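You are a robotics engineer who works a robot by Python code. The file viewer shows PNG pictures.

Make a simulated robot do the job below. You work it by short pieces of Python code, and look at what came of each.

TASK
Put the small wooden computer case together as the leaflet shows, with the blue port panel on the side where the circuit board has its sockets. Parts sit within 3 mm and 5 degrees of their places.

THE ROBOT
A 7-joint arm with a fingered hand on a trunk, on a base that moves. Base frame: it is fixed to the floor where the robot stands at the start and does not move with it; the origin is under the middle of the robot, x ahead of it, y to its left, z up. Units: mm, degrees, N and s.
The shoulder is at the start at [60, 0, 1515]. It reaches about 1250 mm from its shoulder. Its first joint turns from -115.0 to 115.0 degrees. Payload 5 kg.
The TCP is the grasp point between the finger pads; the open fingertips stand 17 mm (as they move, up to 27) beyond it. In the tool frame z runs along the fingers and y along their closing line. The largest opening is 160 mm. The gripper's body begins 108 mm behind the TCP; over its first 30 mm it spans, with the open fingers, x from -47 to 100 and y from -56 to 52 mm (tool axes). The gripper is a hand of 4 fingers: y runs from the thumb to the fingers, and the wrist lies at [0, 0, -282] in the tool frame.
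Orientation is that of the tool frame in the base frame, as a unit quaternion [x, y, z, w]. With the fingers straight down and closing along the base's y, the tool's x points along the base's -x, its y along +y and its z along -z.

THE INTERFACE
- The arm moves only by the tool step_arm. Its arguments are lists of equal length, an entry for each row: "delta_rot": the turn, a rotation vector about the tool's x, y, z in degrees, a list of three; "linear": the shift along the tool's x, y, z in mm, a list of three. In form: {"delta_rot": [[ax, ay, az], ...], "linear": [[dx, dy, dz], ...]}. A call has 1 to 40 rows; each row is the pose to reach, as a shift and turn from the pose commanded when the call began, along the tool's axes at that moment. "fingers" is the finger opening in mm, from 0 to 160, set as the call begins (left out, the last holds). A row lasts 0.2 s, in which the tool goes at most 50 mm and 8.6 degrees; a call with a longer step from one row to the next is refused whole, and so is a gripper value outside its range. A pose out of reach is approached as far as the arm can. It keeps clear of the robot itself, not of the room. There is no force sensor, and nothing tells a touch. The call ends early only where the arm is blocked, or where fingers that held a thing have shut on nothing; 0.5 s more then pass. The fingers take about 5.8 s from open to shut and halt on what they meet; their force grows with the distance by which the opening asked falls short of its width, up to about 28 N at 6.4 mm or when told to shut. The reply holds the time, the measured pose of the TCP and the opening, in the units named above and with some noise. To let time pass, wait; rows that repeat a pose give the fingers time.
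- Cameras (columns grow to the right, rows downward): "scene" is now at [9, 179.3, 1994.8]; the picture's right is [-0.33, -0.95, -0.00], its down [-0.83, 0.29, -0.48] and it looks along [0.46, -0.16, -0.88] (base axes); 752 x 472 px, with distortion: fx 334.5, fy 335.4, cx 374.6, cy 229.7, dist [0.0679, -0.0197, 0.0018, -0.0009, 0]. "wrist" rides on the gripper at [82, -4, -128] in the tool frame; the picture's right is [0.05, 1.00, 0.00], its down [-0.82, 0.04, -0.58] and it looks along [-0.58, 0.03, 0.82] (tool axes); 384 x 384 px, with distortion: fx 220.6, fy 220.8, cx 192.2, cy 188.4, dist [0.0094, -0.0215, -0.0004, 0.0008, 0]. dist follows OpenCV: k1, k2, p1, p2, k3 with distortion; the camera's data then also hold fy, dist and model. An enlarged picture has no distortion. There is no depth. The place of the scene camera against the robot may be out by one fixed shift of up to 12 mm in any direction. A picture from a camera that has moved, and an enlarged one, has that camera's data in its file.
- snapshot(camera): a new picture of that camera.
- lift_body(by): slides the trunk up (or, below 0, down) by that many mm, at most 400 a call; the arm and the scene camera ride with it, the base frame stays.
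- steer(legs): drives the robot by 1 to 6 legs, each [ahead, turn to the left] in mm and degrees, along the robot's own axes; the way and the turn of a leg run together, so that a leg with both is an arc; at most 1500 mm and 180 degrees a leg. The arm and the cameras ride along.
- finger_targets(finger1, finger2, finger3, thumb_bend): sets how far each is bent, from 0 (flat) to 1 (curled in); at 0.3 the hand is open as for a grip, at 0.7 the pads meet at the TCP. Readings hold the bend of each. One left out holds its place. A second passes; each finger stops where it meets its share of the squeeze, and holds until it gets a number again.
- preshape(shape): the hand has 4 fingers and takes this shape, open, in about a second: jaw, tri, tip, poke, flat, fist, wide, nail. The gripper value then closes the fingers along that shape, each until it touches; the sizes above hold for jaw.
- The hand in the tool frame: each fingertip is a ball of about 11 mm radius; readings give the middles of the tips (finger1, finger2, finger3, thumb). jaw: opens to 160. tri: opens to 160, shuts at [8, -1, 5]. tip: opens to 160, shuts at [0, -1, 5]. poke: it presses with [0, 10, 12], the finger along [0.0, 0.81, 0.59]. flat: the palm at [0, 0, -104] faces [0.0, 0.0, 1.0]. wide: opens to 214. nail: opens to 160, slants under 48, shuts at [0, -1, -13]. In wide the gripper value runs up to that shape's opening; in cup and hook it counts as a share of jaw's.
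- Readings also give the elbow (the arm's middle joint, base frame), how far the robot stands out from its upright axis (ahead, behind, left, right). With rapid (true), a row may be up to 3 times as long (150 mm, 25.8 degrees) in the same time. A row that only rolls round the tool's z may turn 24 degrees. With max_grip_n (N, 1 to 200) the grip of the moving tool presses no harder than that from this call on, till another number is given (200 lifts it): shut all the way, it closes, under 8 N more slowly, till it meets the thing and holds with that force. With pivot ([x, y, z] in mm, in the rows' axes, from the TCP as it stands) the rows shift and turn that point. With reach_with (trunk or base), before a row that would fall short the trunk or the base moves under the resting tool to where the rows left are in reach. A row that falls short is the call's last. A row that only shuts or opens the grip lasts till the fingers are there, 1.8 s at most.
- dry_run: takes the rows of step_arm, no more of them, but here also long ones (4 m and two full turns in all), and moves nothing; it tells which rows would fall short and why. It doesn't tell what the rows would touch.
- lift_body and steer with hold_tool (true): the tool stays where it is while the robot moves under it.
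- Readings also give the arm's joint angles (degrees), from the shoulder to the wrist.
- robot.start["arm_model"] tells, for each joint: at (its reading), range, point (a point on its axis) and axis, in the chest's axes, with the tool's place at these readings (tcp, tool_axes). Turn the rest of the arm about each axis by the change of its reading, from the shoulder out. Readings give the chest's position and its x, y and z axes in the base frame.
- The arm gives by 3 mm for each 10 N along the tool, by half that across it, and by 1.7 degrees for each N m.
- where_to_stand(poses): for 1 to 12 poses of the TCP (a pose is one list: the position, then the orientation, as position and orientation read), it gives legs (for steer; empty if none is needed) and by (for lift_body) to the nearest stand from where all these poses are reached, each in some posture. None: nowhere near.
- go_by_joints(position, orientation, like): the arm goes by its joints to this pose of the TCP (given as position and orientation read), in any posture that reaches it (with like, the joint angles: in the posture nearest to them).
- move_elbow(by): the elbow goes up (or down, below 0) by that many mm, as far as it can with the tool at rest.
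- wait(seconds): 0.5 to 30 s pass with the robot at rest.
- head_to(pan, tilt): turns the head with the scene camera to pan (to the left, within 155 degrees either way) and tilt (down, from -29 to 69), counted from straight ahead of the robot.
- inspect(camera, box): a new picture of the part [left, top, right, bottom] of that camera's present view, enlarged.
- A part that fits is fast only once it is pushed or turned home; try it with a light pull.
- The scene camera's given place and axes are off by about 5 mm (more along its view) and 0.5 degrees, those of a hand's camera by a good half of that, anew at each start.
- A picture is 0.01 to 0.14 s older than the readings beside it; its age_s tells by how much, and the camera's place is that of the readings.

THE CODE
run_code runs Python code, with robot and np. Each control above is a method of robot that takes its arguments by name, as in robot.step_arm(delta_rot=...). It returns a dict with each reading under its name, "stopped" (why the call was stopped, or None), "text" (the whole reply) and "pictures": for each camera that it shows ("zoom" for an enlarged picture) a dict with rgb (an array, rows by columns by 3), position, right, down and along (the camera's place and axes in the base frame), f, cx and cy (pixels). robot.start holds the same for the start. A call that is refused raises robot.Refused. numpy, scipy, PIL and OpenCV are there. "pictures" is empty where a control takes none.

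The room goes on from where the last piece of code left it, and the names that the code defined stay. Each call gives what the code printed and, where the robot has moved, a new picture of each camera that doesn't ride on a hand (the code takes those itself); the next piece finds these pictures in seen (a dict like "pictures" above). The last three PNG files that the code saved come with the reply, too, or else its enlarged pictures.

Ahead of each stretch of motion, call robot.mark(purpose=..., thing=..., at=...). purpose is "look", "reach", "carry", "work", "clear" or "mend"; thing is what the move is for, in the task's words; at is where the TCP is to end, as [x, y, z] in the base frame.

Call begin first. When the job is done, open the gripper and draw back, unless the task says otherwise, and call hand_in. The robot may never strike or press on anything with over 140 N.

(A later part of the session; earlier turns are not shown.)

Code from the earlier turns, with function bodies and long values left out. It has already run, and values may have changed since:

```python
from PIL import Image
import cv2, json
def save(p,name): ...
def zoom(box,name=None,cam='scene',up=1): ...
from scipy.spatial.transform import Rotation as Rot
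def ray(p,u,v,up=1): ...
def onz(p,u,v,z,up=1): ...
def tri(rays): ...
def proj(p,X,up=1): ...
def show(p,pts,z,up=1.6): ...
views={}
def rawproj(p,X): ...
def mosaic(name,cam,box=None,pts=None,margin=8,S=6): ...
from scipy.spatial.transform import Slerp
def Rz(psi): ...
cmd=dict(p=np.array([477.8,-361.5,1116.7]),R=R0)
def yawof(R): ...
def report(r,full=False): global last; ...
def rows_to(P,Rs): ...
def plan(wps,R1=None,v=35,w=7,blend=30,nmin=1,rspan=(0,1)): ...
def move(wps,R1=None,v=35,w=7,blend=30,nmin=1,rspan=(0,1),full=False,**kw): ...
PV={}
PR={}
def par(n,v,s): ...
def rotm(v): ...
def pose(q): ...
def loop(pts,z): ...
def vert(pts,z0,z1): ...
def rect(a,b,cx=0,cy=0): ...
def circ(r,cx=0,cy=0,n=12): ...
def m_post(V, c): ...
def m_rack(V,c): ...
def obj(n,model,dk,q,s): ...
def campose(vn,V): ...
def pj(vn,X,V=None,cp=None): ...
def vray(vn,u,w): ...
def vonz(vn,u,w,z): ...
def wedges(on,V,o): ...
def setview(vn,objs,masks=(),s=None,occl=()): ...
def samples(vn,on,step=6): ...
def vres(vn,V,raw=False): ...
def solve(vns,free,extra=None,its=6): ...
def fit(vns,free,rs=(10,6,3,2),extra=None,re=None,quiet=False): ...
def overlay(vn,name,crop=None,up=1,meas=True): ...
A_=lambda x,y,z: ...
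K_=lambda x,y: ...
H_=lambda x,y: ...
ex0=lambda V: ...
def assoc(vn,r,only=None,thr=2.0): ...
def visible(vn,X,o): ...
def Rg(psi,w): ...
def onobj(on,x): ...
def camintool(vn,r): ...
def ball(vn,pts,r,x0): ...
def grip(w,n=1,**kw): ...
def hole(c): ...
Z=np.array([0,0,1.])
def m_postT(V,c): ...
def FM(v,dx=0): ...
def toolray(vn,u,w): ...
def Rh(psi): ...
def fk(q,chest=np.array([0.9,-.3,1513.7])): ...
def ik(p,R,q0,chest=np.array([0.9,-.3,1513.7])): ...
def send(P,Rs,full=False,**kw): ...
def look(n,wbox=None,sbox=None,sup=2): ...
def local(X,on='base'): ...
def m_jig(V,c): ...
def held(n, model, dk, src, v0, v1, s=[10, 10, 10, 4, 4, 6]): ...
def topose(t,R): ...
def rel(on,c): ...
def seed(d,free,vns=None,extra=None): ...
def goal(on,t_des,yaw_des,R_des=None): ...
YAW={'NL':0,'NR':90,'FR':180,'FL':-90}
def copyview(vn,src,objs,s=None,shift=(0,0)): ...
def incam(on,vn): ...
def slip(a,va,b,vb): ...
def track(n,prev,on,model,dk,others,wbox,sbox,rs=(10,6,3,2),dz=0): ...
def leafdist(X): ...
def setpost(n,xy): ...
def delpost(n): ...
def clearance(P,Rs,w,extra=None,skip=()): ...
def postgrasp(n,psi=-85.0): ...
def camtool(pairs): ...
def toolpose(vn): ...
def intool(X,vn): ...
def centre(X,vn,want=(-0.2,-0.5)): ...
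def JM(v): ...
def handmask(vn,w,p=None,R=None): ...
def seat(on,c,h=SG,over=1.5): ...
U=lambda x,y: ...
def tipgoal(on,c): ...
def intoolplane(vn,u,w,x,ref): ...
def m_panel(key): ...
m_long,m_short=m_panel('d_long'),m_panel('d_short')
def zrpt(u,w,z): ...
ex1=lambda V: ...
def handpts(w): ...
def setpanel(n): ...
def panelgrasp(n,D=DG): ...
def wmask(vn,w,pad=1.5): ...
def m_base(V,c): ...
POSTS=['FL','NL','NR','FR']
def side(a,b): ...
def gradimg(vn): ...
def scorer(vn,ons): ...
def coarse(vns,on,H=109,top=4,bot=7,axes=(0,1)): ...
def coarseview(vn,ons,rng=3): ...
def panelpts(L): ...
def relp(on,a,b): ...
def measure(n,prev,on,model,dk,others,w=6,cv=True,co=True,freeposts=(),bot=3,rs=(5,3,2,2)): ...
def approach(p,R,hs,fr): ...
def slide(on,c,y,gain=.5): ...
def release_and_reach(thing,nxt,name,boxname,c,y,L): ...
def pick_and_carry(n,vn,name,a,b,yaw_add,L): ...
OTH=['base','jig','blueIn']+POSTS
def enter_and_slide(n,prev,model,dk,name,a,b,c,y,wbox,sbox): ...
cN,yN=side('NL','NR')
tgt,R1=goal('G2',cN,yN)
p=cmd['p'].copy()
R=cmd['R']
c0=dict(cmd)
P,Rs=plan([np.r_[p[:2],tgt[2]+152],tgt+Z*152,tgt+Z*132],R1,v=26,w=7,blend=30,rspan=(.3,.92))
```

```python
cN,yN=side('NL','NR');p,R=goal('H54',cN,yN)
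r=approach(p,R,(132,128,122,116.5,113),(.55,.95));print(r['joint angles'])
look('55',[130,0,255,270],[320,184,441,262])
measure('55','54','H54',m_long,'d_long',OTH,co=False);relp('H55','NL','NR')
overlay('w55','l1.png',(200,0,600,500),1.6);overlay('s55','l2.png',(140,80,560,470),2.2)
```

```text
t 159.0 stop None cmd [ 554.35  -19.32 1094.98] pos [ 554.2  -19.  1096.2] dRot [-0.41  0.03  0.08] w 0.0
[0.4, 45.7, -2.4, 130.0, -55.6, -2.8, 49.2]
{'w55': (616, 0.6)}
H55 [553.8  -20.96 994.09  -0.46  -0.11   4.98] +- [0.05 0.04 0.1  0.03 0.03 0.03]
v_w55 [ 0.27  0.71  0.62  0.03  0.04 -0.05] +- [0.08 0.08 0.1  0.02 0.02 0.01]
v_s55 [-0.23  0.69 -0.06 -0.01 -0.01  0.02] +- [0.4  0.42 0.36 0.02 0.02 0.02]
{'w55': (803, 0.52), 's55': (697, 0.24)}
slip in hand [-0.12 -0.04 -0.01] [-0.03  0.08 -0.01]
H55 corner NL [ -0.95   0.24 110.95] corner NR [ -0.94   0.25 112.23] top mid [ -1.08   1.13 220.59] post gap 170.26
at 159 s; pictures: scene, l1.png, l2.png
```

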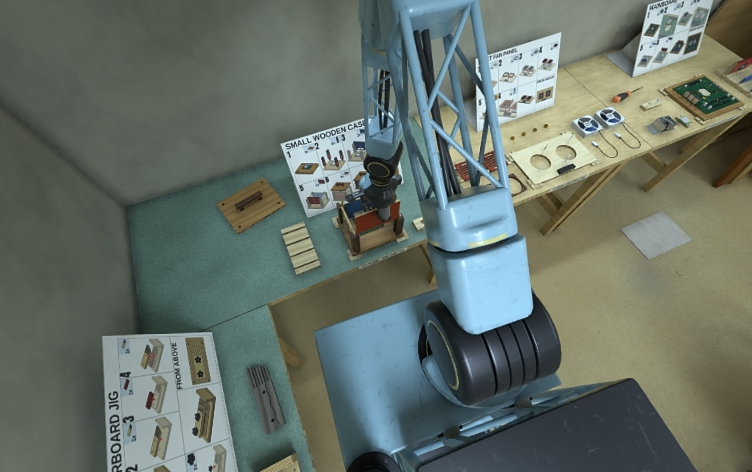

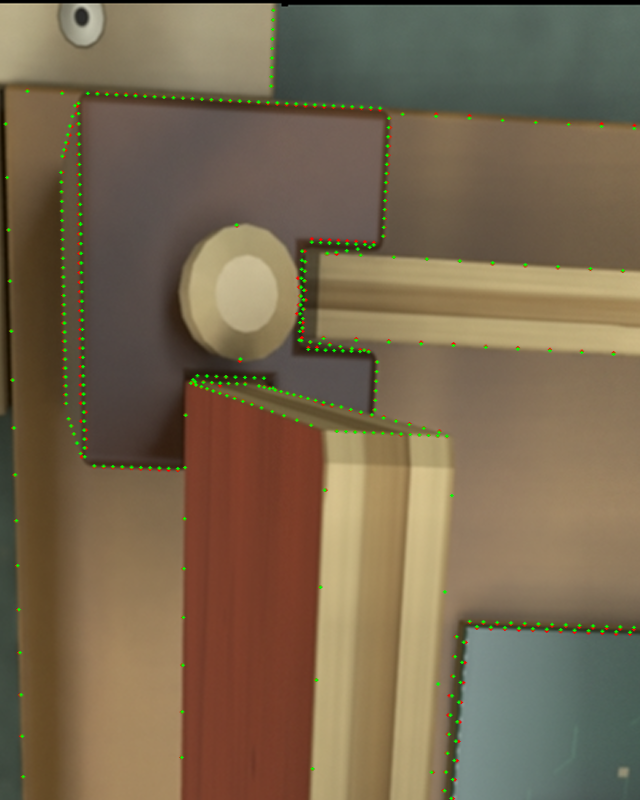

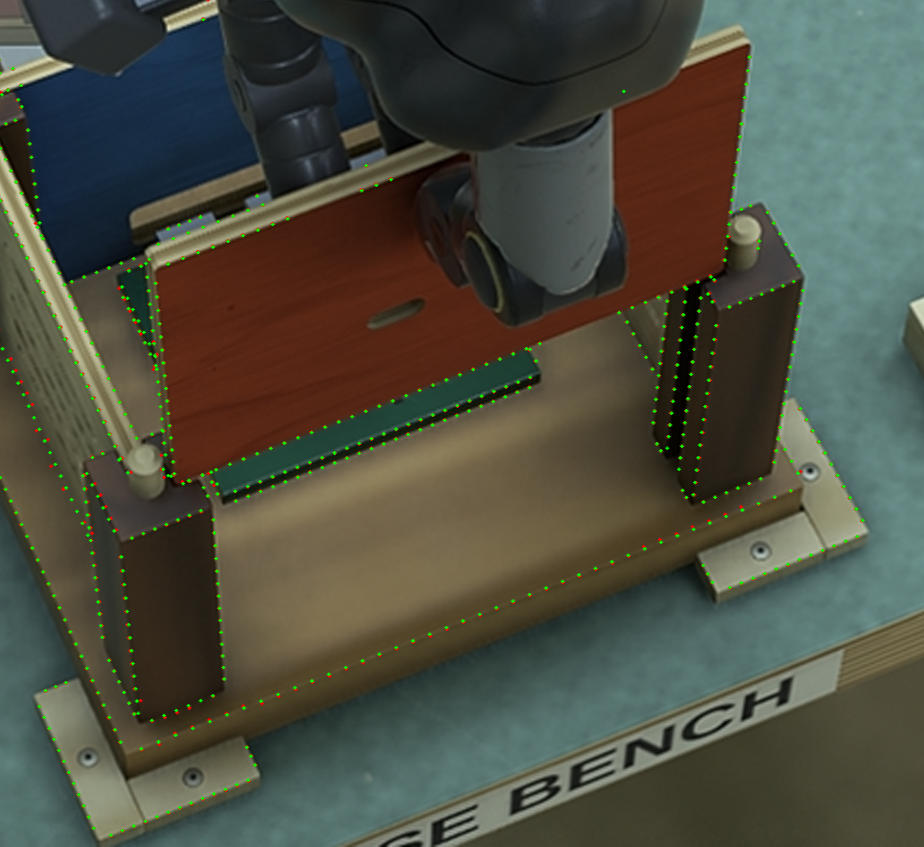

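```python
p,R=goal('H55',cN,yN)
robot.mark(purpose='work',thing='red front panel',at=p.tolist())
r=approach(p,R,(111.8,111.5,110.3,108.5,106,103),(1,));print(r['joint angles'])
look('56',[130,0,255,270],[320,184,441,262])
measure('56','55','H55',m_long,'d_long',OTH,co=False);relp('H56','NL','NR')
overlay('w56','l1.png',(150,0,650,1620),.8);overlay('s56','l2.png',(140,80,560,470),2.2)
```

```text
t 160.5 stop None cmd [ 555.47  -20.23 1086.4 ] pos [ 554.5  -21.  1087.4] dRot [ 0.26  0.29 -0.  ] w 0.9
[2.1, 46.9, -1.3, 129.3, -56.1, -3.3, 48.7]
{'w56': (491, 0.47)}
H56 [555.58 -19.69 985.95   0.6   -0.63   5.22] +- [0.07 0.14 0.34 0.1  0.08 0.07]
v_w56 [ 0.26  1.13 -0.8  -0.21  0.1  -0.05] +- [0.09 0.1  0.09 0.02 0.02 0.01]
v_s56 [-0.06  0.08 -0.46 -0.02 -0.01 -0.  ] +- [0.45 0.47 0.4  0.02 0.02 0.02]
{'w56': (573, 0.5), 's56': (575, 0.31)}
slip in hand [1.4  0.52 1.18] [ 0.28 -0.77  0.23]
H56 corner NL [  0.61   1.35 104.19] corner NR [  1.27   1.36 102.72] top mid [ -0.35   0.33 212.44] post gap 170.26
at 161 s; pictures: scene, l1.png, l2.png
```

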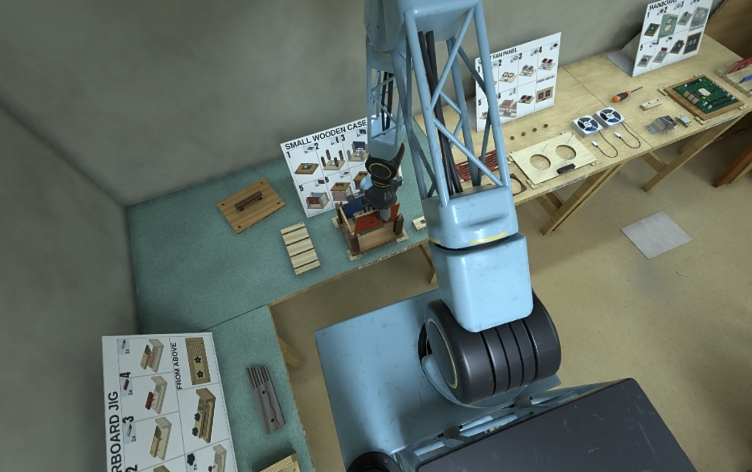

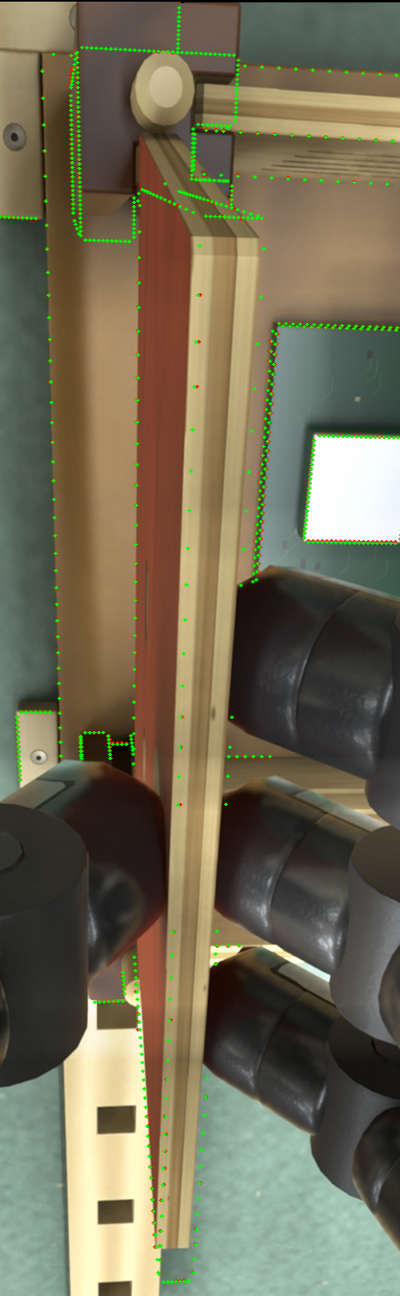

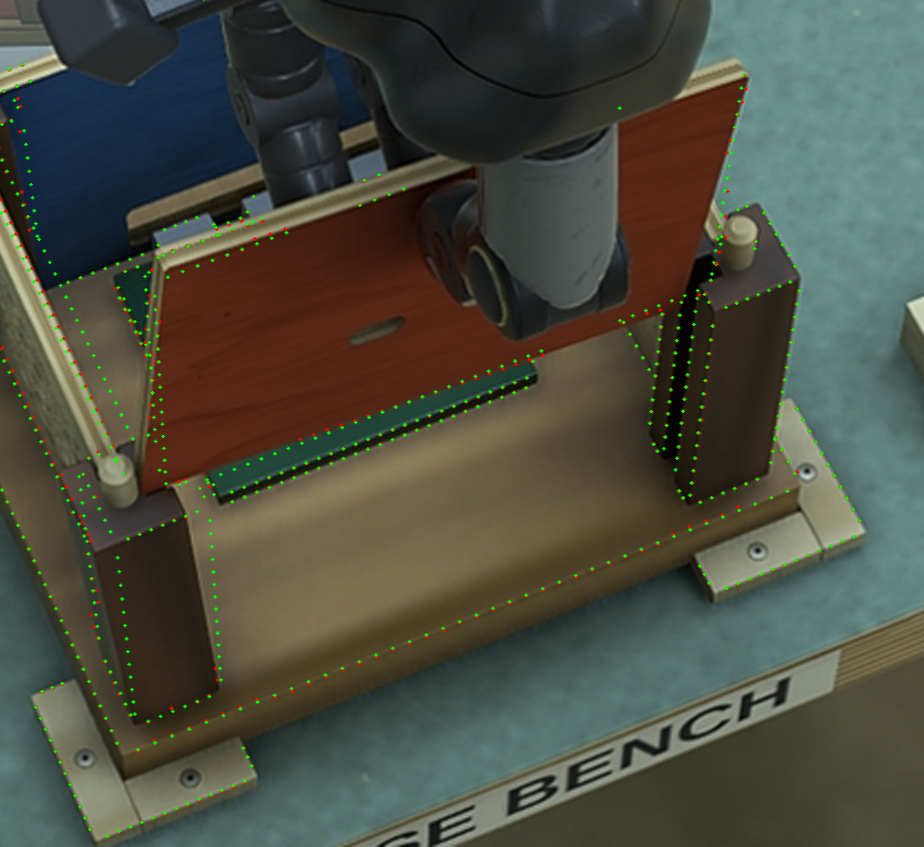

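```python
U=lambda x,y:(x/.8+150,y/.8);S_=lambda x,y:(x/2.2+140,y/2.2+80)
PR['H56'][1][:]=[20,20,20,10,10,10]
seed({'w56':[('H56',(-3,78.4,108),U(192,237)),('H56',(3,78.4,108),U(260,238)),('H56',(-3,-78,108.5),U(162,1247)),('H56',(-3,78.4,1),U(140,132))],'s56':[('H56',(-3,78.4,108.5),S_(162,268)),('H56',(-3,-78.4,108.5),S_(748,72)),('H56',(-3,-78.4,0),S_(691,289)),('H56',(-3,78.4,0),S_(143,494))]},['H56'])
obj('NLt',m_post,'d_post',PV['NL']+[0,.3,.7,-3,0,0],[2,2,2,5,5,5]);obj('v2t',m_short,'d_short',PV['v2In']+[0,0,0,-2.3,0,0],[2,2,2,5,5,5])
for v in('w56','s56'): views[v]['objs']=[{'NL':'NLt','v2In':'v2t'}.get(o,o) for o in views[v]['objs']]
coarse(['w56','s56'],'NLt',H=110,top=3,bot=.4,axes=(1,0))
fit(['w56','s56'],['H56','NLt','v_w56','v_s56'],(5,3,2,2));relp('H56','NL','NR');rel('NLt','NL');slip('H55','w55','H56','w56')
print('panel corner in post frame',local(onobj('H56',[0,78.4,0]),'NLt'),'tips in panel',[local(toolpose('w56')[0]+toolpose('w56')[1]@[x,0,5],'H56') for x in(30,0,-30)])
Image.fromarray(cv2.resize(views['w56']['rgb'][0:400,200:600],None,fx=2.2,fy=2.2,interpolation=cv2.INTER_CUBIC)).save('l1.png');overlay('s56','l2.png',(40,0,560,470),2.2)
```

```text
w56 [-0.29 -0.27  0.15  0.37  0.22  1.35  0.19  1.79]
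s56 [-1.    1.34 -2.38 -0.12 -6.87  6.13 -2.22  0.31]
coarse 1 top 0.5 bottom 0.3
coarse 0 top -0.5 bottom -0.05
H56 [555.17 -12.19 985.41   5.58  -0.5    5.59] +- [0.07 0.12 0.13 0.06 0.04 0.03]
NLt [547.31  64.31 883.59  -3.01  -0.11   5.77] +- [0.09 0.13 0.29 0.08 0.05 0.11]
v_w56 [ 0.85 -0.18 -0.4   0.01  0.2  -0.07] +- [0.14 0.19 0.09 0.03 0.02 0.02]
v_s56 [ 0.46  0.31 -0.37 -0.02  0.   -0.03] +- [0.44 0.48 0.38 0.02 0.02 0.02]
{'w56': (797, 0.5), 's56': (652, 0.28)}
H56 corner NL [  0.29   8.5  110.43] corner NR [ 2.08  9.23 95.39] top mid [ -0.67  -1.61 211.39] post gap 170.26
NLt tenon tip [ -0.15   0.09 -13.88] shoulder [-0.11  0.88  1.1 ] top [  0.18   6.65 110.95] tilt [-3.01 -0.11] yaw 0.8229524713397822
slip in hand [0.83 8.44 0.59] [ 5.03 -0.77  0.61]
panel corner in post frame [ -0.05  -4.61 109.24] tips in panel [array([ 2.32, 31.37, 95.01]), array([ 1.76,  1.47, 97.4 ]), array([  1.2 , -28.43,  99.8 ])]
at 161 s; pictures: l1.png, l2.png
```

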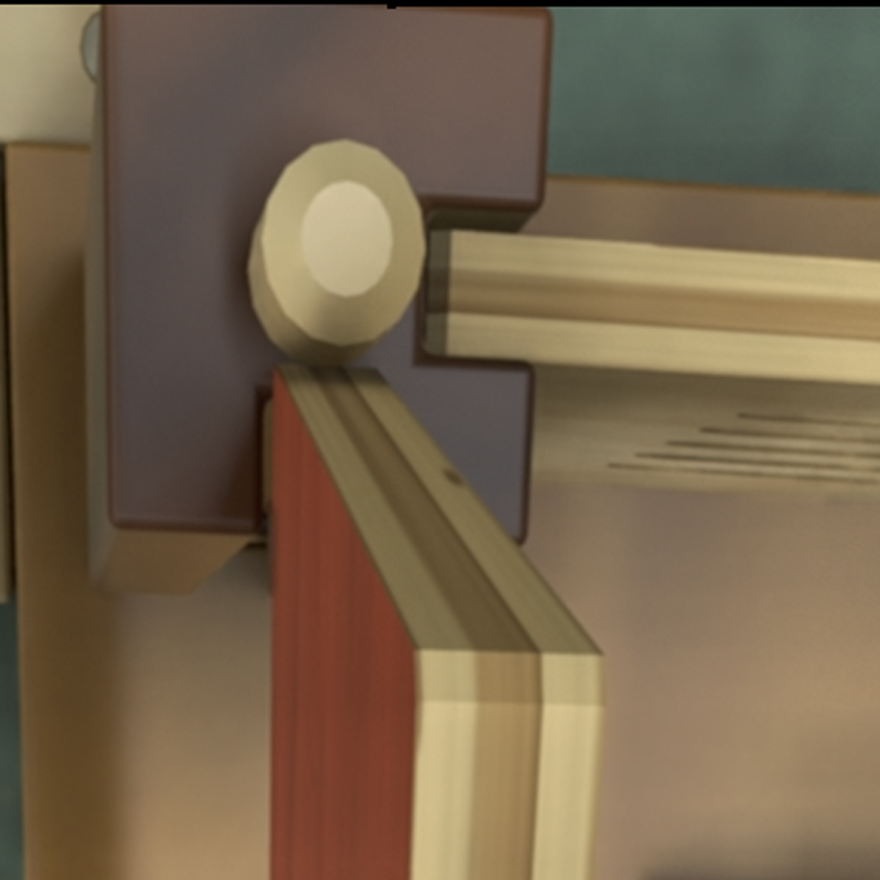

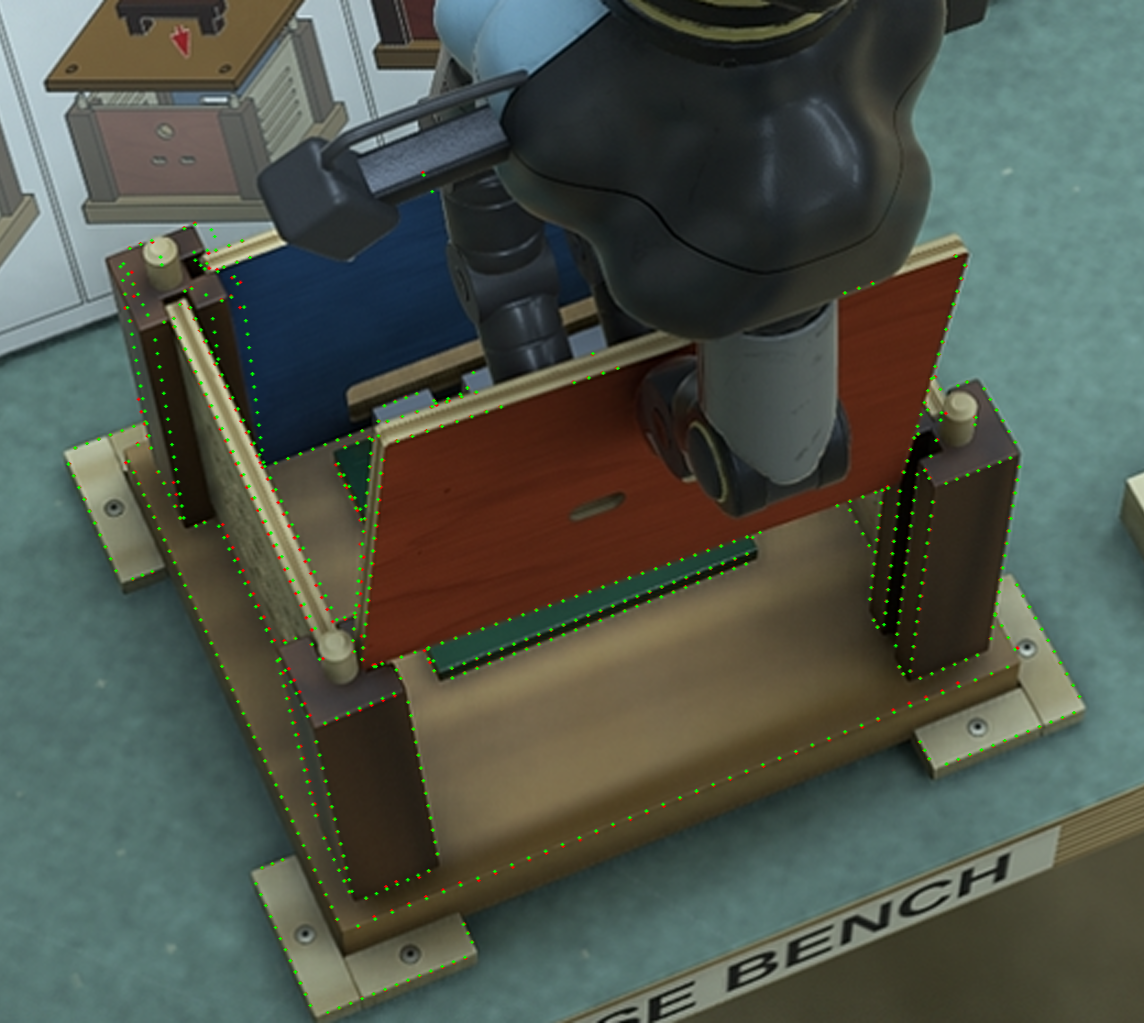

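```python
t0,Rp=pose(PV['H56']);cor=np.array([0,78.4,0]);c0_=onobj('H56',cor);Rd=rotm([0,0,yN]);c1_=cN+Rd@cor+Z*115
sl=Slerp([0,1],Rot.from_matrix([Rp,Rd]));P=[];Rs=[]
for fr,fz,fy in zip((.06,.22,.45,.7,.9,1,1,1,1),(.45,.8,1,1,1,1,1,1,1),(0,0,0,.05,.15,.35,.65,.9,1)):
    Rk=sl(fr).as_matrix();ck=c0_+(c1_-c0_)*[fy,fy,fz];a,b=goal('H56',ck-Rk@cor,0,Rk);P.append(a);Rs.append(b)
print(np.array(P));print(robot.dry_run(**rows_to(P,Rs))['text'])
robot.mark(purpose='mend',thing='red front panel',at=P[-1].tolist())
r=send(P,Rs,full=True)
look('57',[120,0,310,270],[320,184,441,262])
for n in POSTS: PR[n]=(np.r_[hole(n)+Z*.15,0,0,PV['base'][5]+YAW[n]],np.array([.5,.5,.3,.3,.3,1.5]))
par('base',PV['base'],[1,1,.05,.01,.01,.5])
measure('57','56','H56',m_long,'d_long',OTH,freeposts=POSTS+['base','v2In','blueIn']);relp('H57','NL','NR')
overlay('w57','l1.png',None,.8);overlay('s57','l2.png',(40,0,560,470),2.2)
```

```text
[[ 555.46  -19.69 1088.95]
 [ 555.46  -18.23 1091.86]
 [ 555.45  -16.1  1094.6 ]
 [ 555.48  -14.15 1096.54]
 [ 555.54  -13.07 1098.05]
 [ 555.64  -13.78 1098.79]
 [ 555.76  -16.31 1098.79]
 [ 555.87  -18.41 1098.79]
 [ 555.91  -19.26 1098.79]]
every row is in reach
fingertips at the last pose, as now bent (base frame): [[564.0, 11.0, 1092.0], [567.0, -19.0, 1093.0], [569.0, -48.0, 1097.0], [542.0, -20.0, 1094.0]]
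t 162.6 stop None cmd [ 555.91  -19.26 1098.79] pos [ 555.8  -18.9 1100.3] dRot [-0.08  0.26 -0.18] w 0.1
 tips [[29.8, 9.9, 7.1], [0.2, 9.9, 6.6], [-29.7, 11.3, 6.3], [0.4, -14.3, 3.1]] bend [0.7, 0.7, 0.7, 0.7] 
 J [-5.8, 45.5, -6.0, 129.4, -52.6, 0.4, 50.4] elbow [444.9, 35.4, 1835.0] chest [-0.6, -1.2, 1515.9]
{'w57': (911, 0.52)}
coarse 0 top -0.75 bottom -3.0
H57 [ 552.73  -22.35 1001.72   -1.02    0.71    4.76] +- [0.14 0.13 0.35 0.07 0.08 0.04]
v_w57 [ 0.61  0.42  0.51  0.07  0.07 -0.04] +- [0.25 0.21 0.15 0.04 0.04 0.03]
v_s57 [ 0.12  0.16  0.05 -0.02  0.01  0.04] +- [0.49 0.5  0.47 0.02 0.02 0.02]
FL [677.38  75.14 882.78   0.13  -0.09 -85.22] +- [0.13 0.1  0.26 0.07 0.1  0.22]
NL [547.5   64.06 882.25   0.13   0.1    4.92] +- [0.15 0.14 0.21 0.08 0.08 0.1 ]
NR [ 562.06 -105.88  882.93    0.06    0.08   95.44] +- [0.13 0.12 0.23 0.09 0.09 0.42]
FR [691.82 -94.74 882.66   0.    -0.   184.95] +- [0.5 0.5 0.3 0.3 0.3 1.5]
base [619.79 -15.58 882.52  -0.    -0.     4.9 ] +- [0.06 0.07 0.05 0.01 0.01 0.04]
v2In [612.11  69.58 881.68   0.09   0.   -85.66] +- [0.5  0.09 0.61 0.06 0.24 0.05]
blueIn [685.32  -9.8  882.22   0.02   0.25   5.  ] +- [0.44 1.   0.97 0.28 0.12 0.16]
{'w57': (1055, 0.37), 's57': (689, 0.22)}
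slip in hand [-2.44 -1.24  2.58] [-0.87  0.73 -0.1 ]
H57 corner NL [ -2.15  -1.08 117.9 ] corner NR [ -2.49  -1.06 120.51] top mid [ -0.8    0.74 228.18] post gap 170.44
at 163 s; pictures: scene, l1.png, l2.png
```

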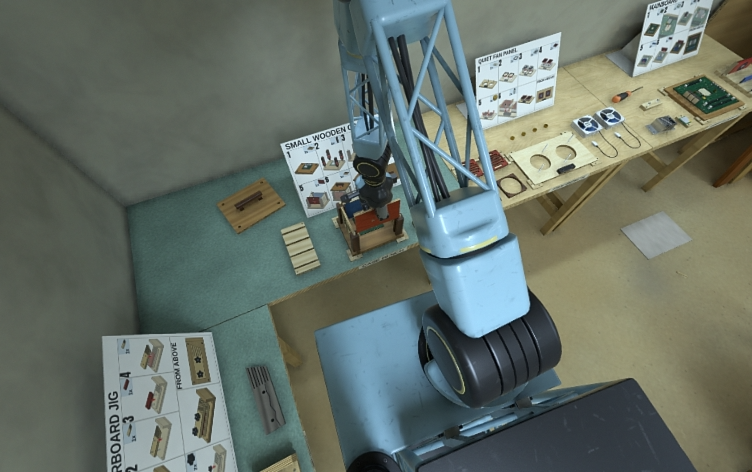

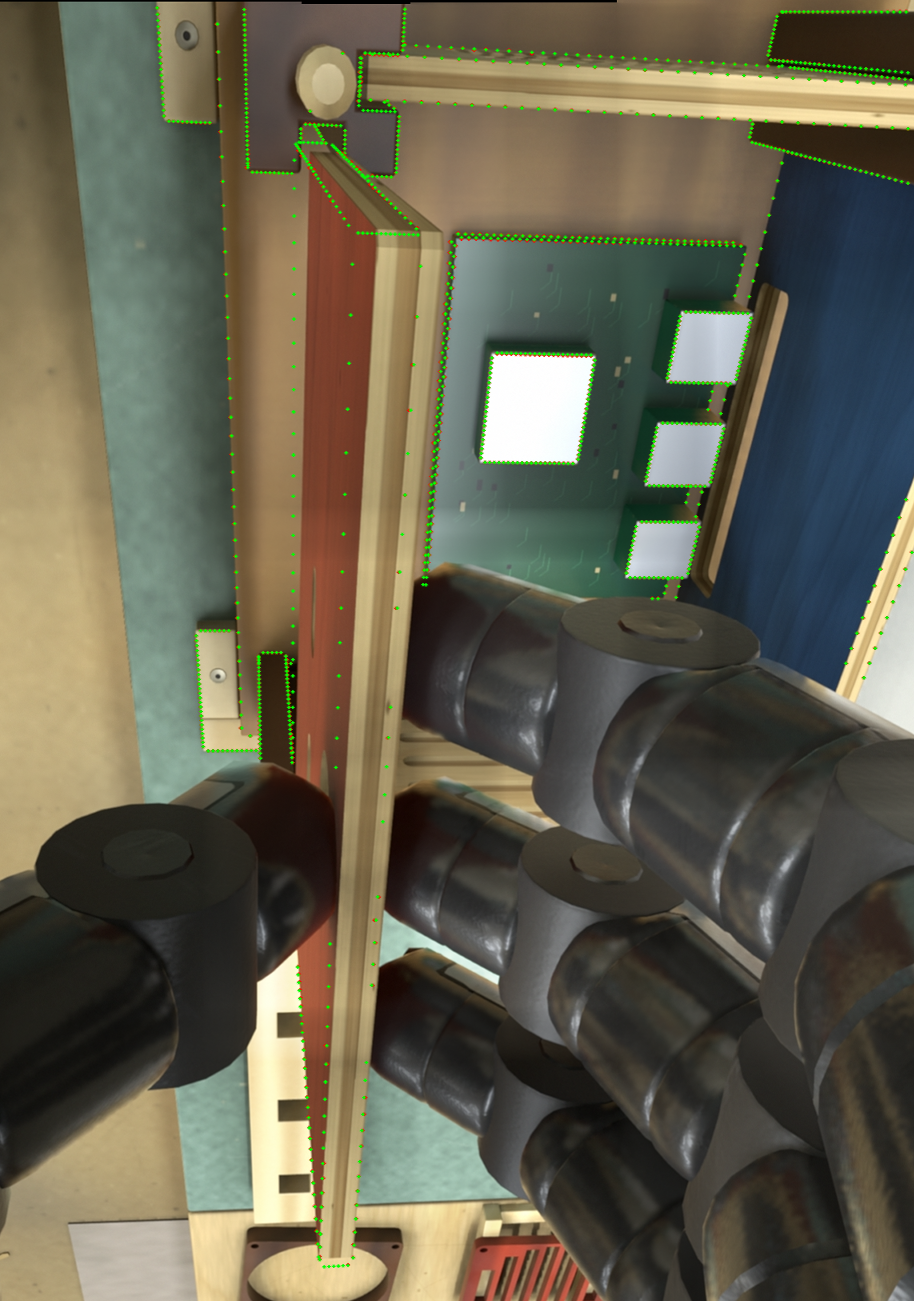

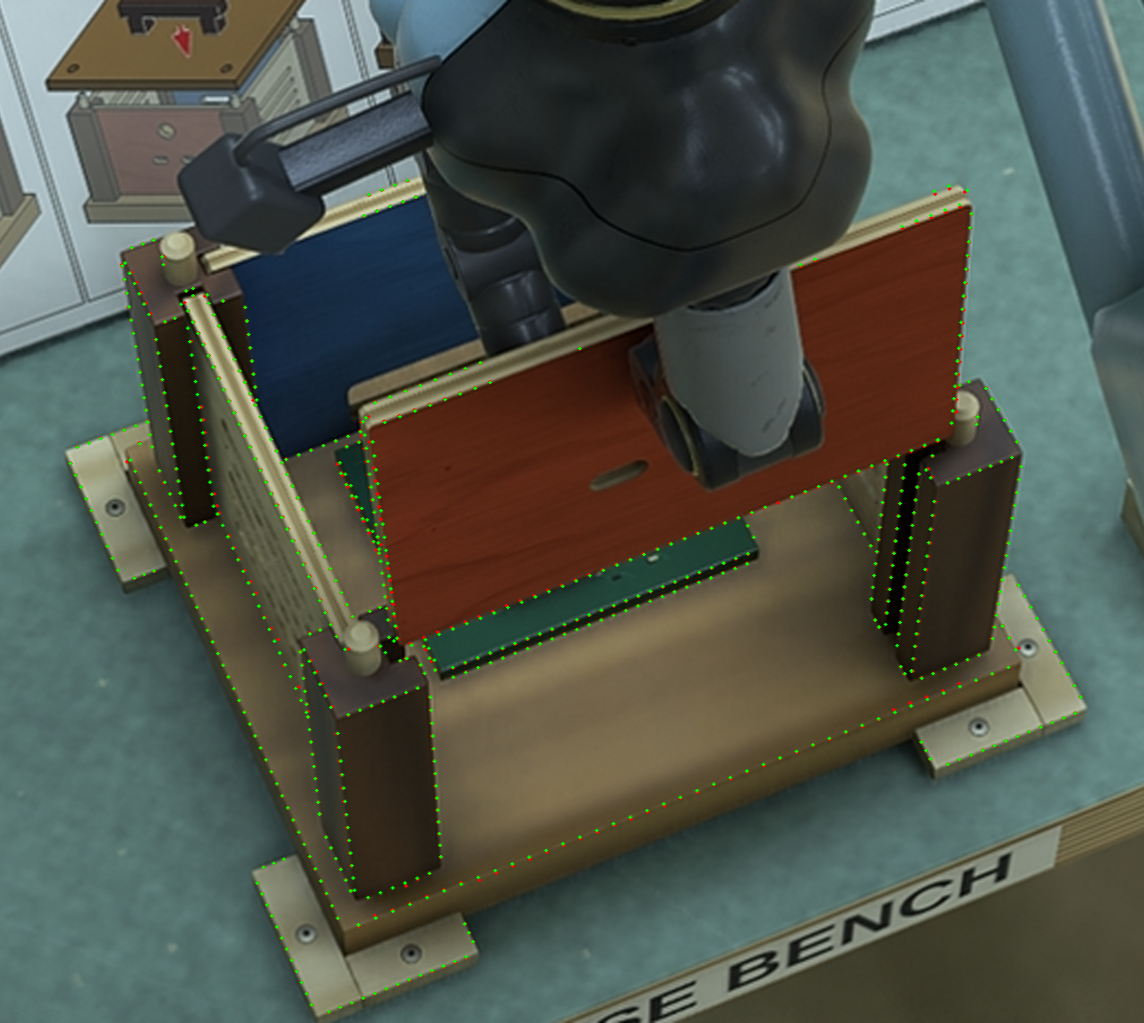

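```python
U=lambda x,y:(x/.8,y/.8);S_=lambda x,y:(x/2.2+40,y/2.2)
seed({'w57':[('H57',(-3,78.4,108),U(376,231)),('H57',(3,78.4,108),U(444,232)),('H57',(-3,-78,108.5),U(318,1258)),('H57',(-3,78.4,1),U(309,151))],'s57':[('H57',(-3,78.4,108.5),S_(368,428)),('H57',(-3,-78.4,108.5),S_(972,205)),('H57',(-3,-78.4,0),S_(952,437)),('H57',(-3,78.4,0),S_(400,644))]},['H57'])
for n in POSTS: PR[n][1][3:5]=.05
fit(['w57','s57'],['H57','v_w57','v_s57','NL','NR','FL'],(4,3,2,2));relp('H57','NL','NR');slip('H56','w56','H57','w57')
overlay('w57','l1.png',(280,0,620,400),2.4);overlay('w57','l2.png',(280,750,620,1620),1.2)
```

```text
w57 [ 0.62 -1.55 -0.78  1.55 -0.22 -0.32 -0.06 -0.01]
s57 [-0.26 -1.14 -0.13 -1.11  0.51 -0.84 -0.5   0.44]
H57 [554.31 -23.67 999.07  -1.71   0.54   3.85] +- [0.06 0.05 0.08 0.02 0.03 0.02]
v_w57 [ 0.64  0.51  0.44  0.05  0.07 -0.04] +- [0.12 0.08 0.08 0.02 0.02 0.01]
v_s57 [ 0.    0.05  0.19 -0.    0.    0.02] +- [0.44 0.43 0.4  0.02 0.02 0.02]
NL [547.67  63.9  882.21   0.03   0.02   4.93] +- [0.09 0.08 0.19 0.04 0.04 0.1 ]
NR [ 562.08 -105.95  882.91    0.02    0.01   95.34] +- [0.11 0.1  0.22 0.04 0.04 0.42]
FL [677.36  75.07 882.77   0.04  -0.02 -85.25] +- [0.11 0.06 0.25 0.04 0.04 0.22]
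{'w57': (1157, 0.34), 's57': (694, 0.17)}
H57 corner NL [  0.54  -2.59 114.26] corner NR [ -2.16  -2.5  118.84] top mid [  0.48   0.62 225.5 ] post gap 170.43
slip in hand [-0.88 -2.58 -0.04] [-1.56  0.54 -1.  ]
at 163 s; pictures: l1.png, l2.png
```

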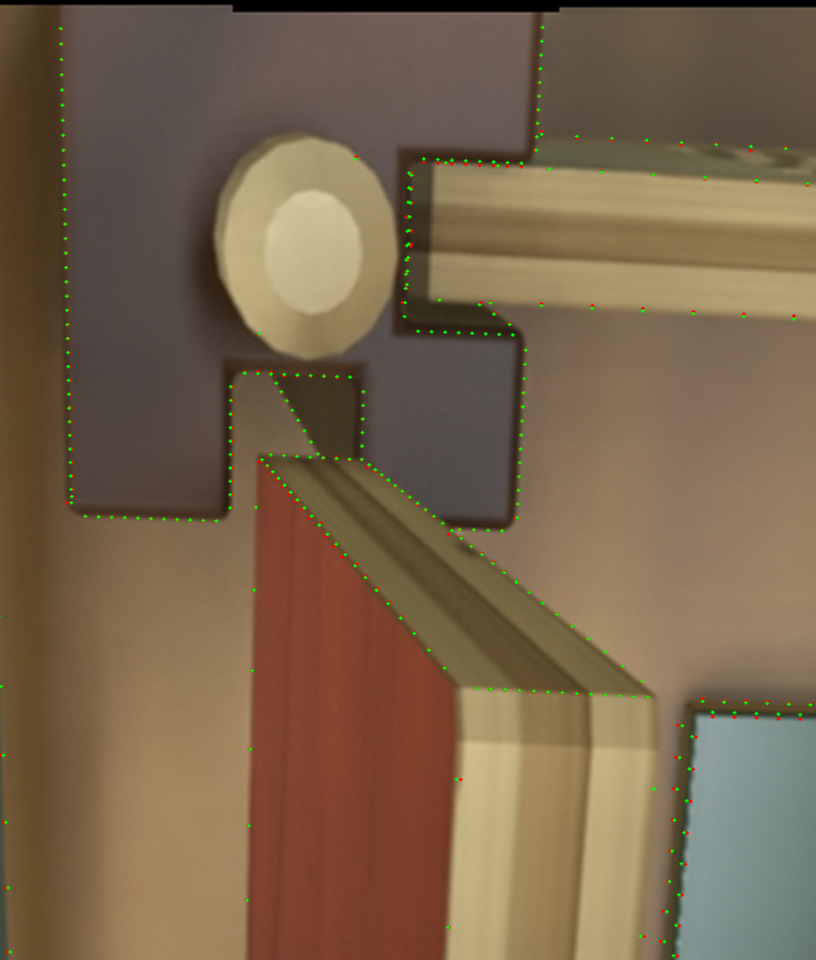

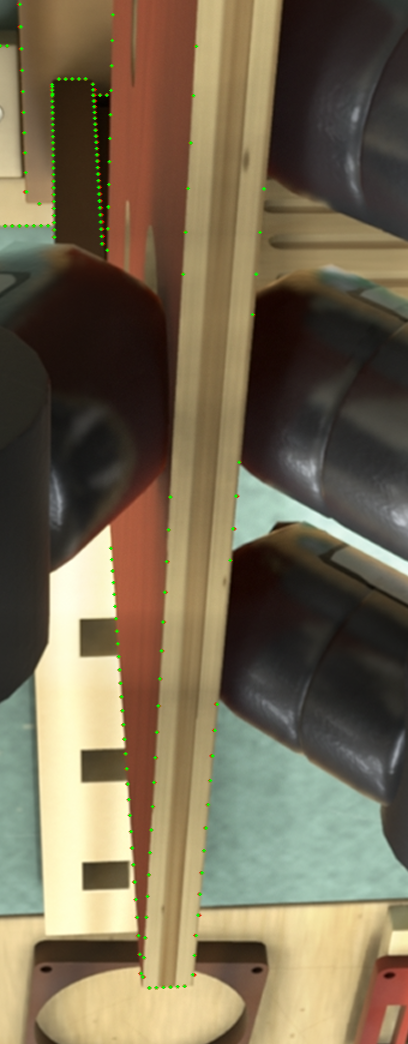

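```python
cN,yN=side('NL','NR');p,R=goal('H57',cN,yN)
robot.mark(purpose='mend',thing='red front panel',at=(p+Z*113).tolist())
r=approach(p,R,(116,115,113.8,113),(.4,.8));print(r['joint angles'])
look('58',[130,0,255,270],[320,184,441,262])
measure('58','57','H57',m_long,'d_long',OTH,co=False,freeposts=['NL','NR'],rs=(8,5,3,2));relp('H58','NL','NR')
overlay('w58','l1.png',(200,0,600,1620),.9);overlay('s58','l2.png',(140,80,560,470),2.2)
```

```text
t 163.7 stop None cmd [ 555.52  -19.58 1095.33] pos [ 555.1  -18.9 1096. ] dRot [-0.04  0.08  0.06] w 0.5
[-4.9, 45.9, -6.2, 129.8, -53.4, -2.1, 49.3]
{'w58': (617, 0.59)}
H58 [555.58 -20.11 995.8    0.26  -0.69   5.47] +- [0.08 0.05 0.11 0.03 0.04 0.03]
v_w58 [-0.18  0.82 -0.89  0.07 -0.02 -0.06] +- [0.15 0.09 0.11 0.02 0.03 0.02]
v_s58 [0.2  0.05 0.53 0.   0.01 0.02] +- [0.45 0.43 0.4  0.02 0.02 0.02]
NL [547.42  63.97 882.76   0.02   0.06   5.27] +- [0.07 0.08 0.2  0.04 0.04 0.1 ]
NR [ 562.17 -105.89  882.8     0.01    0.01   95.21] +- [0.07 0.1  0.2  0.04 0.04 0.23]
{'w58': (822, 0.59), 's58': (690, 0.21)}
slip in hand [0.82 0.4  0.55] [ 0.26 -0.55  0.49]
H58 corner NL [  0.05   0.81 113.54] corner NR [  1.52   0.82 113.02] top mid [ -0.56   0.44 222.27] post gap 170.47
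at 164 s; pictures: scene, l1.png, l2.png
```

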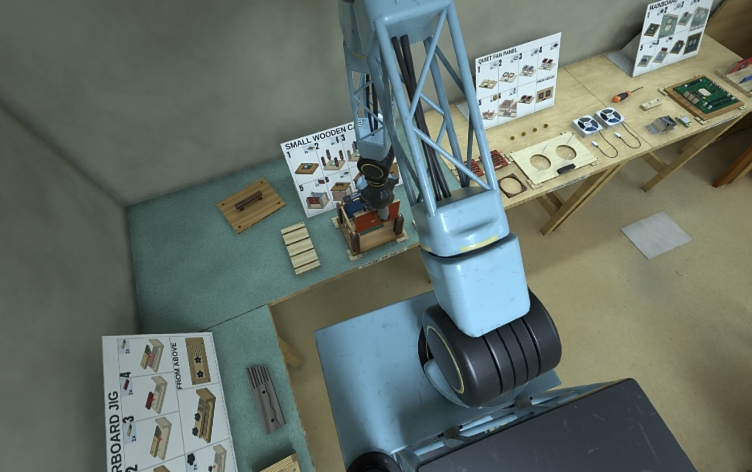

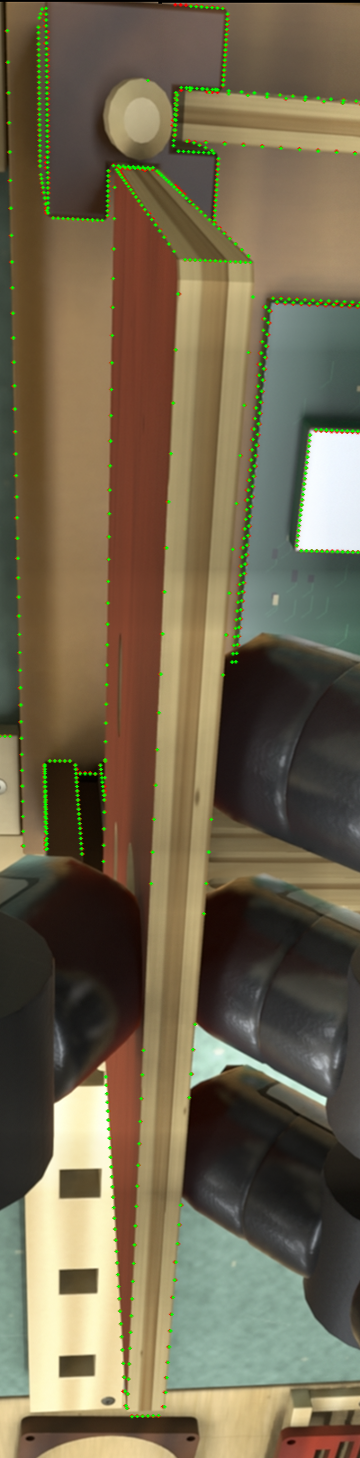

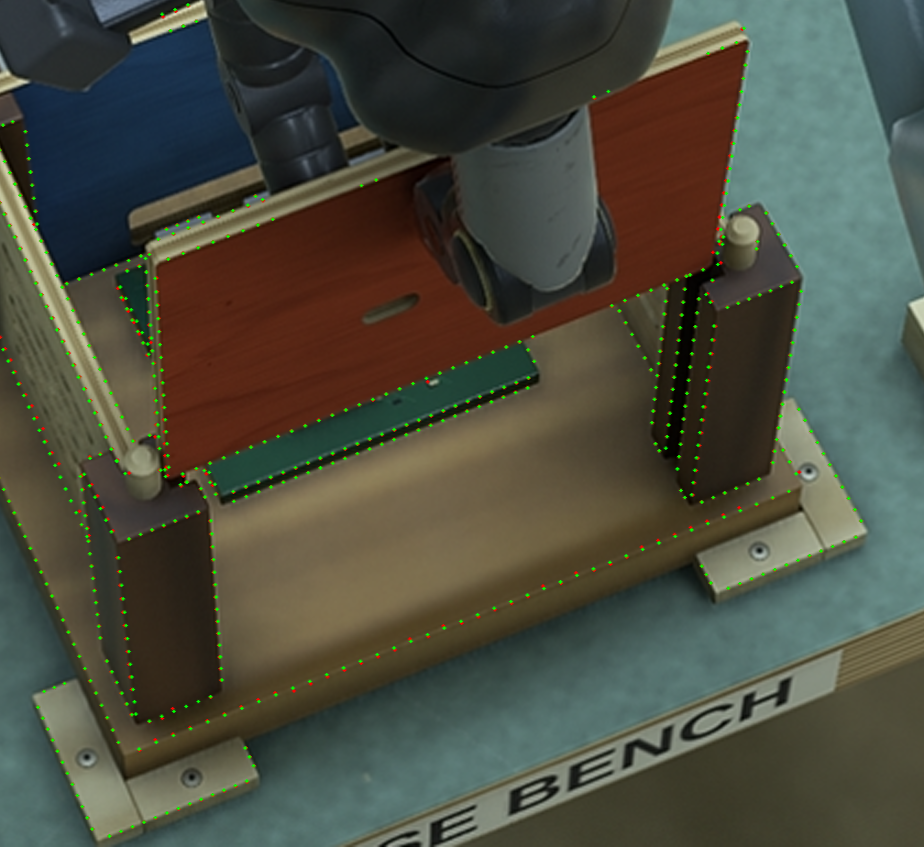

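```python
def goal_yaw(on,c,y):
    t,R=pose(PV[on]);ey=R[:,1];dy=(y-(np.degrees(np.arctan2(ey[1],ey[0]))-90)+180)%360-180
    return goal(on,c,0,rotm([0,0,dy])@R)
cN,yN=side('NL','NR');p,R=goal_yaw('H58',cN,yN)
r=approach(p,R,(112.5,111.5),(.8,));print(r['joint angles'])
look('59',[130,0,255,270],[320,184,441,262])
measure('59','58','H58',m_long,'d_long',OTH,co=False,freeposts=['NL','NR']);relp('H59','NL','NR')
overlay('w59','l1.png',(200,0,600,400),2);overlay('s59','l2.png',(140,80,560,470),2)
```

```text
t 164.3 stop None cmd [ 554.74  -20.43 1093.56] pos [ 554.4  -20.1 1093.6] dRot [-0.18  0.22 -0.08] w 0.6
[-5.1, 46.3, -6.6, 129.7, -53.1, -2.5, 49.4]
{'w59': (598, 0.72)}
H59 [555.57 -20.82 994.44   0.95  -1.22   5.19] +- [0.08 0.05 0.12 0.03 0.04 0.03]
v_w59 [-0.65  0.23  1.21  0.03 -0.08 -0.02] +- [0.16 0.1  0.12 0.02 0.03 0.02]
v_s59 [ 0.05 -0.43  0.57  0.02  0.01  0.03] +- [0.45 0.44 0.41 0.02 0.02 0.02]
NL [547.41  63.86 882.41   0.04   0.08   4.79] +- [0.07 0.07 0.2  0.04 0.04 0.1 ]
NR [ 562.2  -105.9   882.76    0.02    0.01   95.02] +- [0.07 0.1  0.21 0.04 0.04 0.21]
{'w59': (791, 0.53), 's59': (685, 0.23)}
slip in hand [0.81 1.13 1.05] [ 0.62 -0.55  0.24]
H59 corner NL [  0.35   0.19 113.06] corner NR [  1.05   0.2  110.78] top mid [ -1.78  -1.4  220.88] post gap 170.34
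at 164 s; pictures: scene, l1.png, l2.png
```

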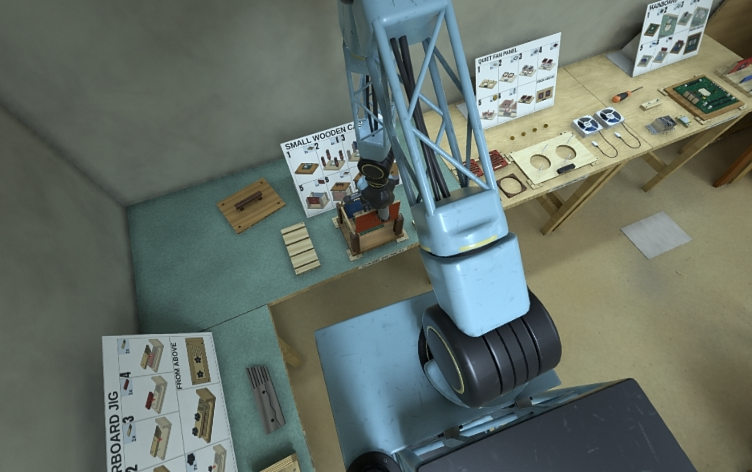

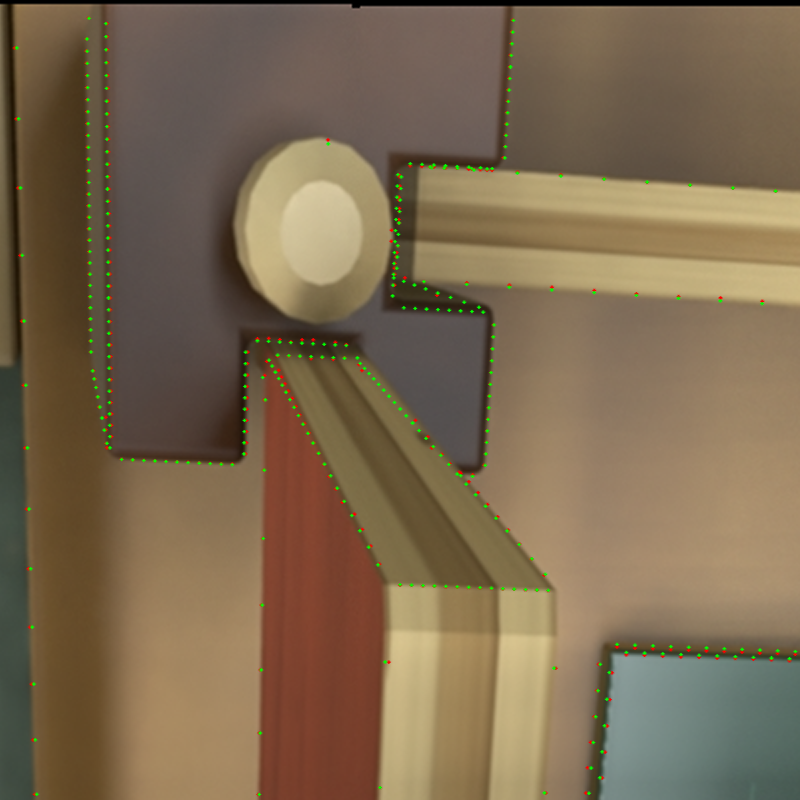

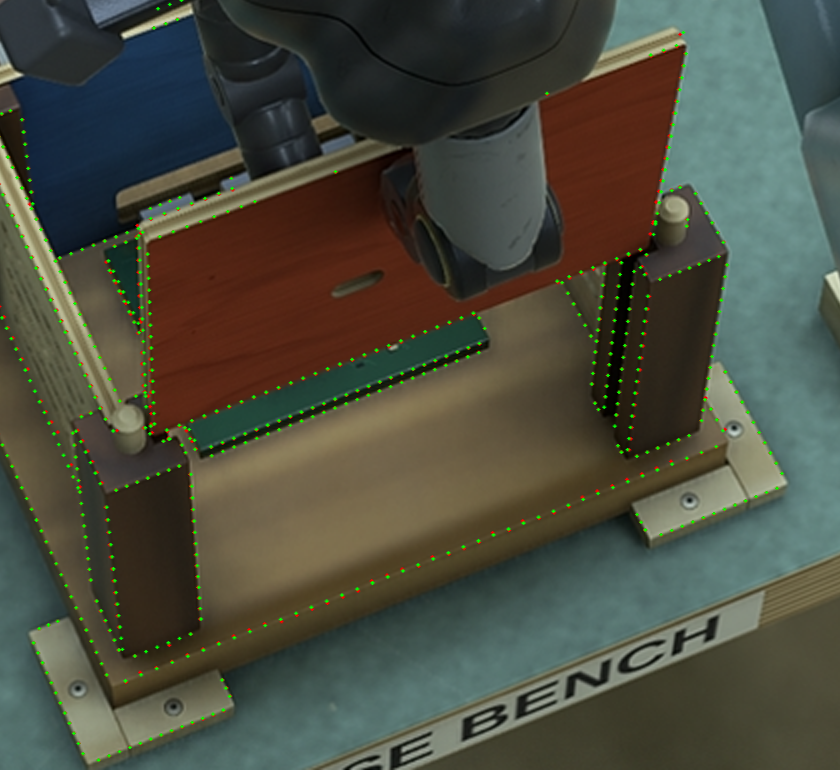

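```python
def cropn(vn,x0,y0,x1,y1,up=1):
    v=views[vn];ref=views['w59'];M=np.array([[up,0,up*(ref['cx']-v['cx']-x0)],[0,up,up*(ref['cy']-v['cy']-y0)]],float)
    return cv2.warpAffine(v['rgb'],M,(int((x1-x0)*up),int((y1-y0)*up)),flags=cv2.INTER_CUBIC)
ns=['w55','w56','w57','w58','w59']
Image.fromarray(np.hstack([cropn(n,270,100,520,400,1.4) for n in ns])).save('l1.png')
Image.fromarray(np.hstack([cropn(n,220,680,560,1620,1) for n in ns])).save('l2.png')
for n in ns: print(n,views[n]['raw']['age_s'],views['s'+n[1:]]['raw']['age_s'],views[n]['read']['fingertips'])
```

```text
w55 0.086 0.096 [[28.9, 10.2, 6.9], [-0.5, 10.5, 6.6], [-29.7, 11.3, 6.3], [0.4, -14.3, 3.1]]
w56 0.099 0.109 [[30.3, 10.1, 5.3], [0.2, 9.9, 6.6], [-29.7, 11.3, 6.3], [0.4, -14.3, 3.1]]
w57 0.094 0.104 [[29.8, 9.9, 7.1], [0.2, 9.9, 6.6], [-29.7, 11.3, 6.3], [0.4, -14.3, 3.1]]
w58 0.108 0.085 [[30.3, 9.8, 5.4], [0.3, 9.6, 6.1], [-29.7, 11.3, 6.3], [0.4, -14.3, 3.1]]
w59 0.09 0.1 [[30.3, 9.8, 5.4], [0.3, 9.6, 6.1], [-29.7, 11.3, 6.3], [0.4, -14.3, 3.1]]
at 164 s; pictures: l1.png, l2.png
```

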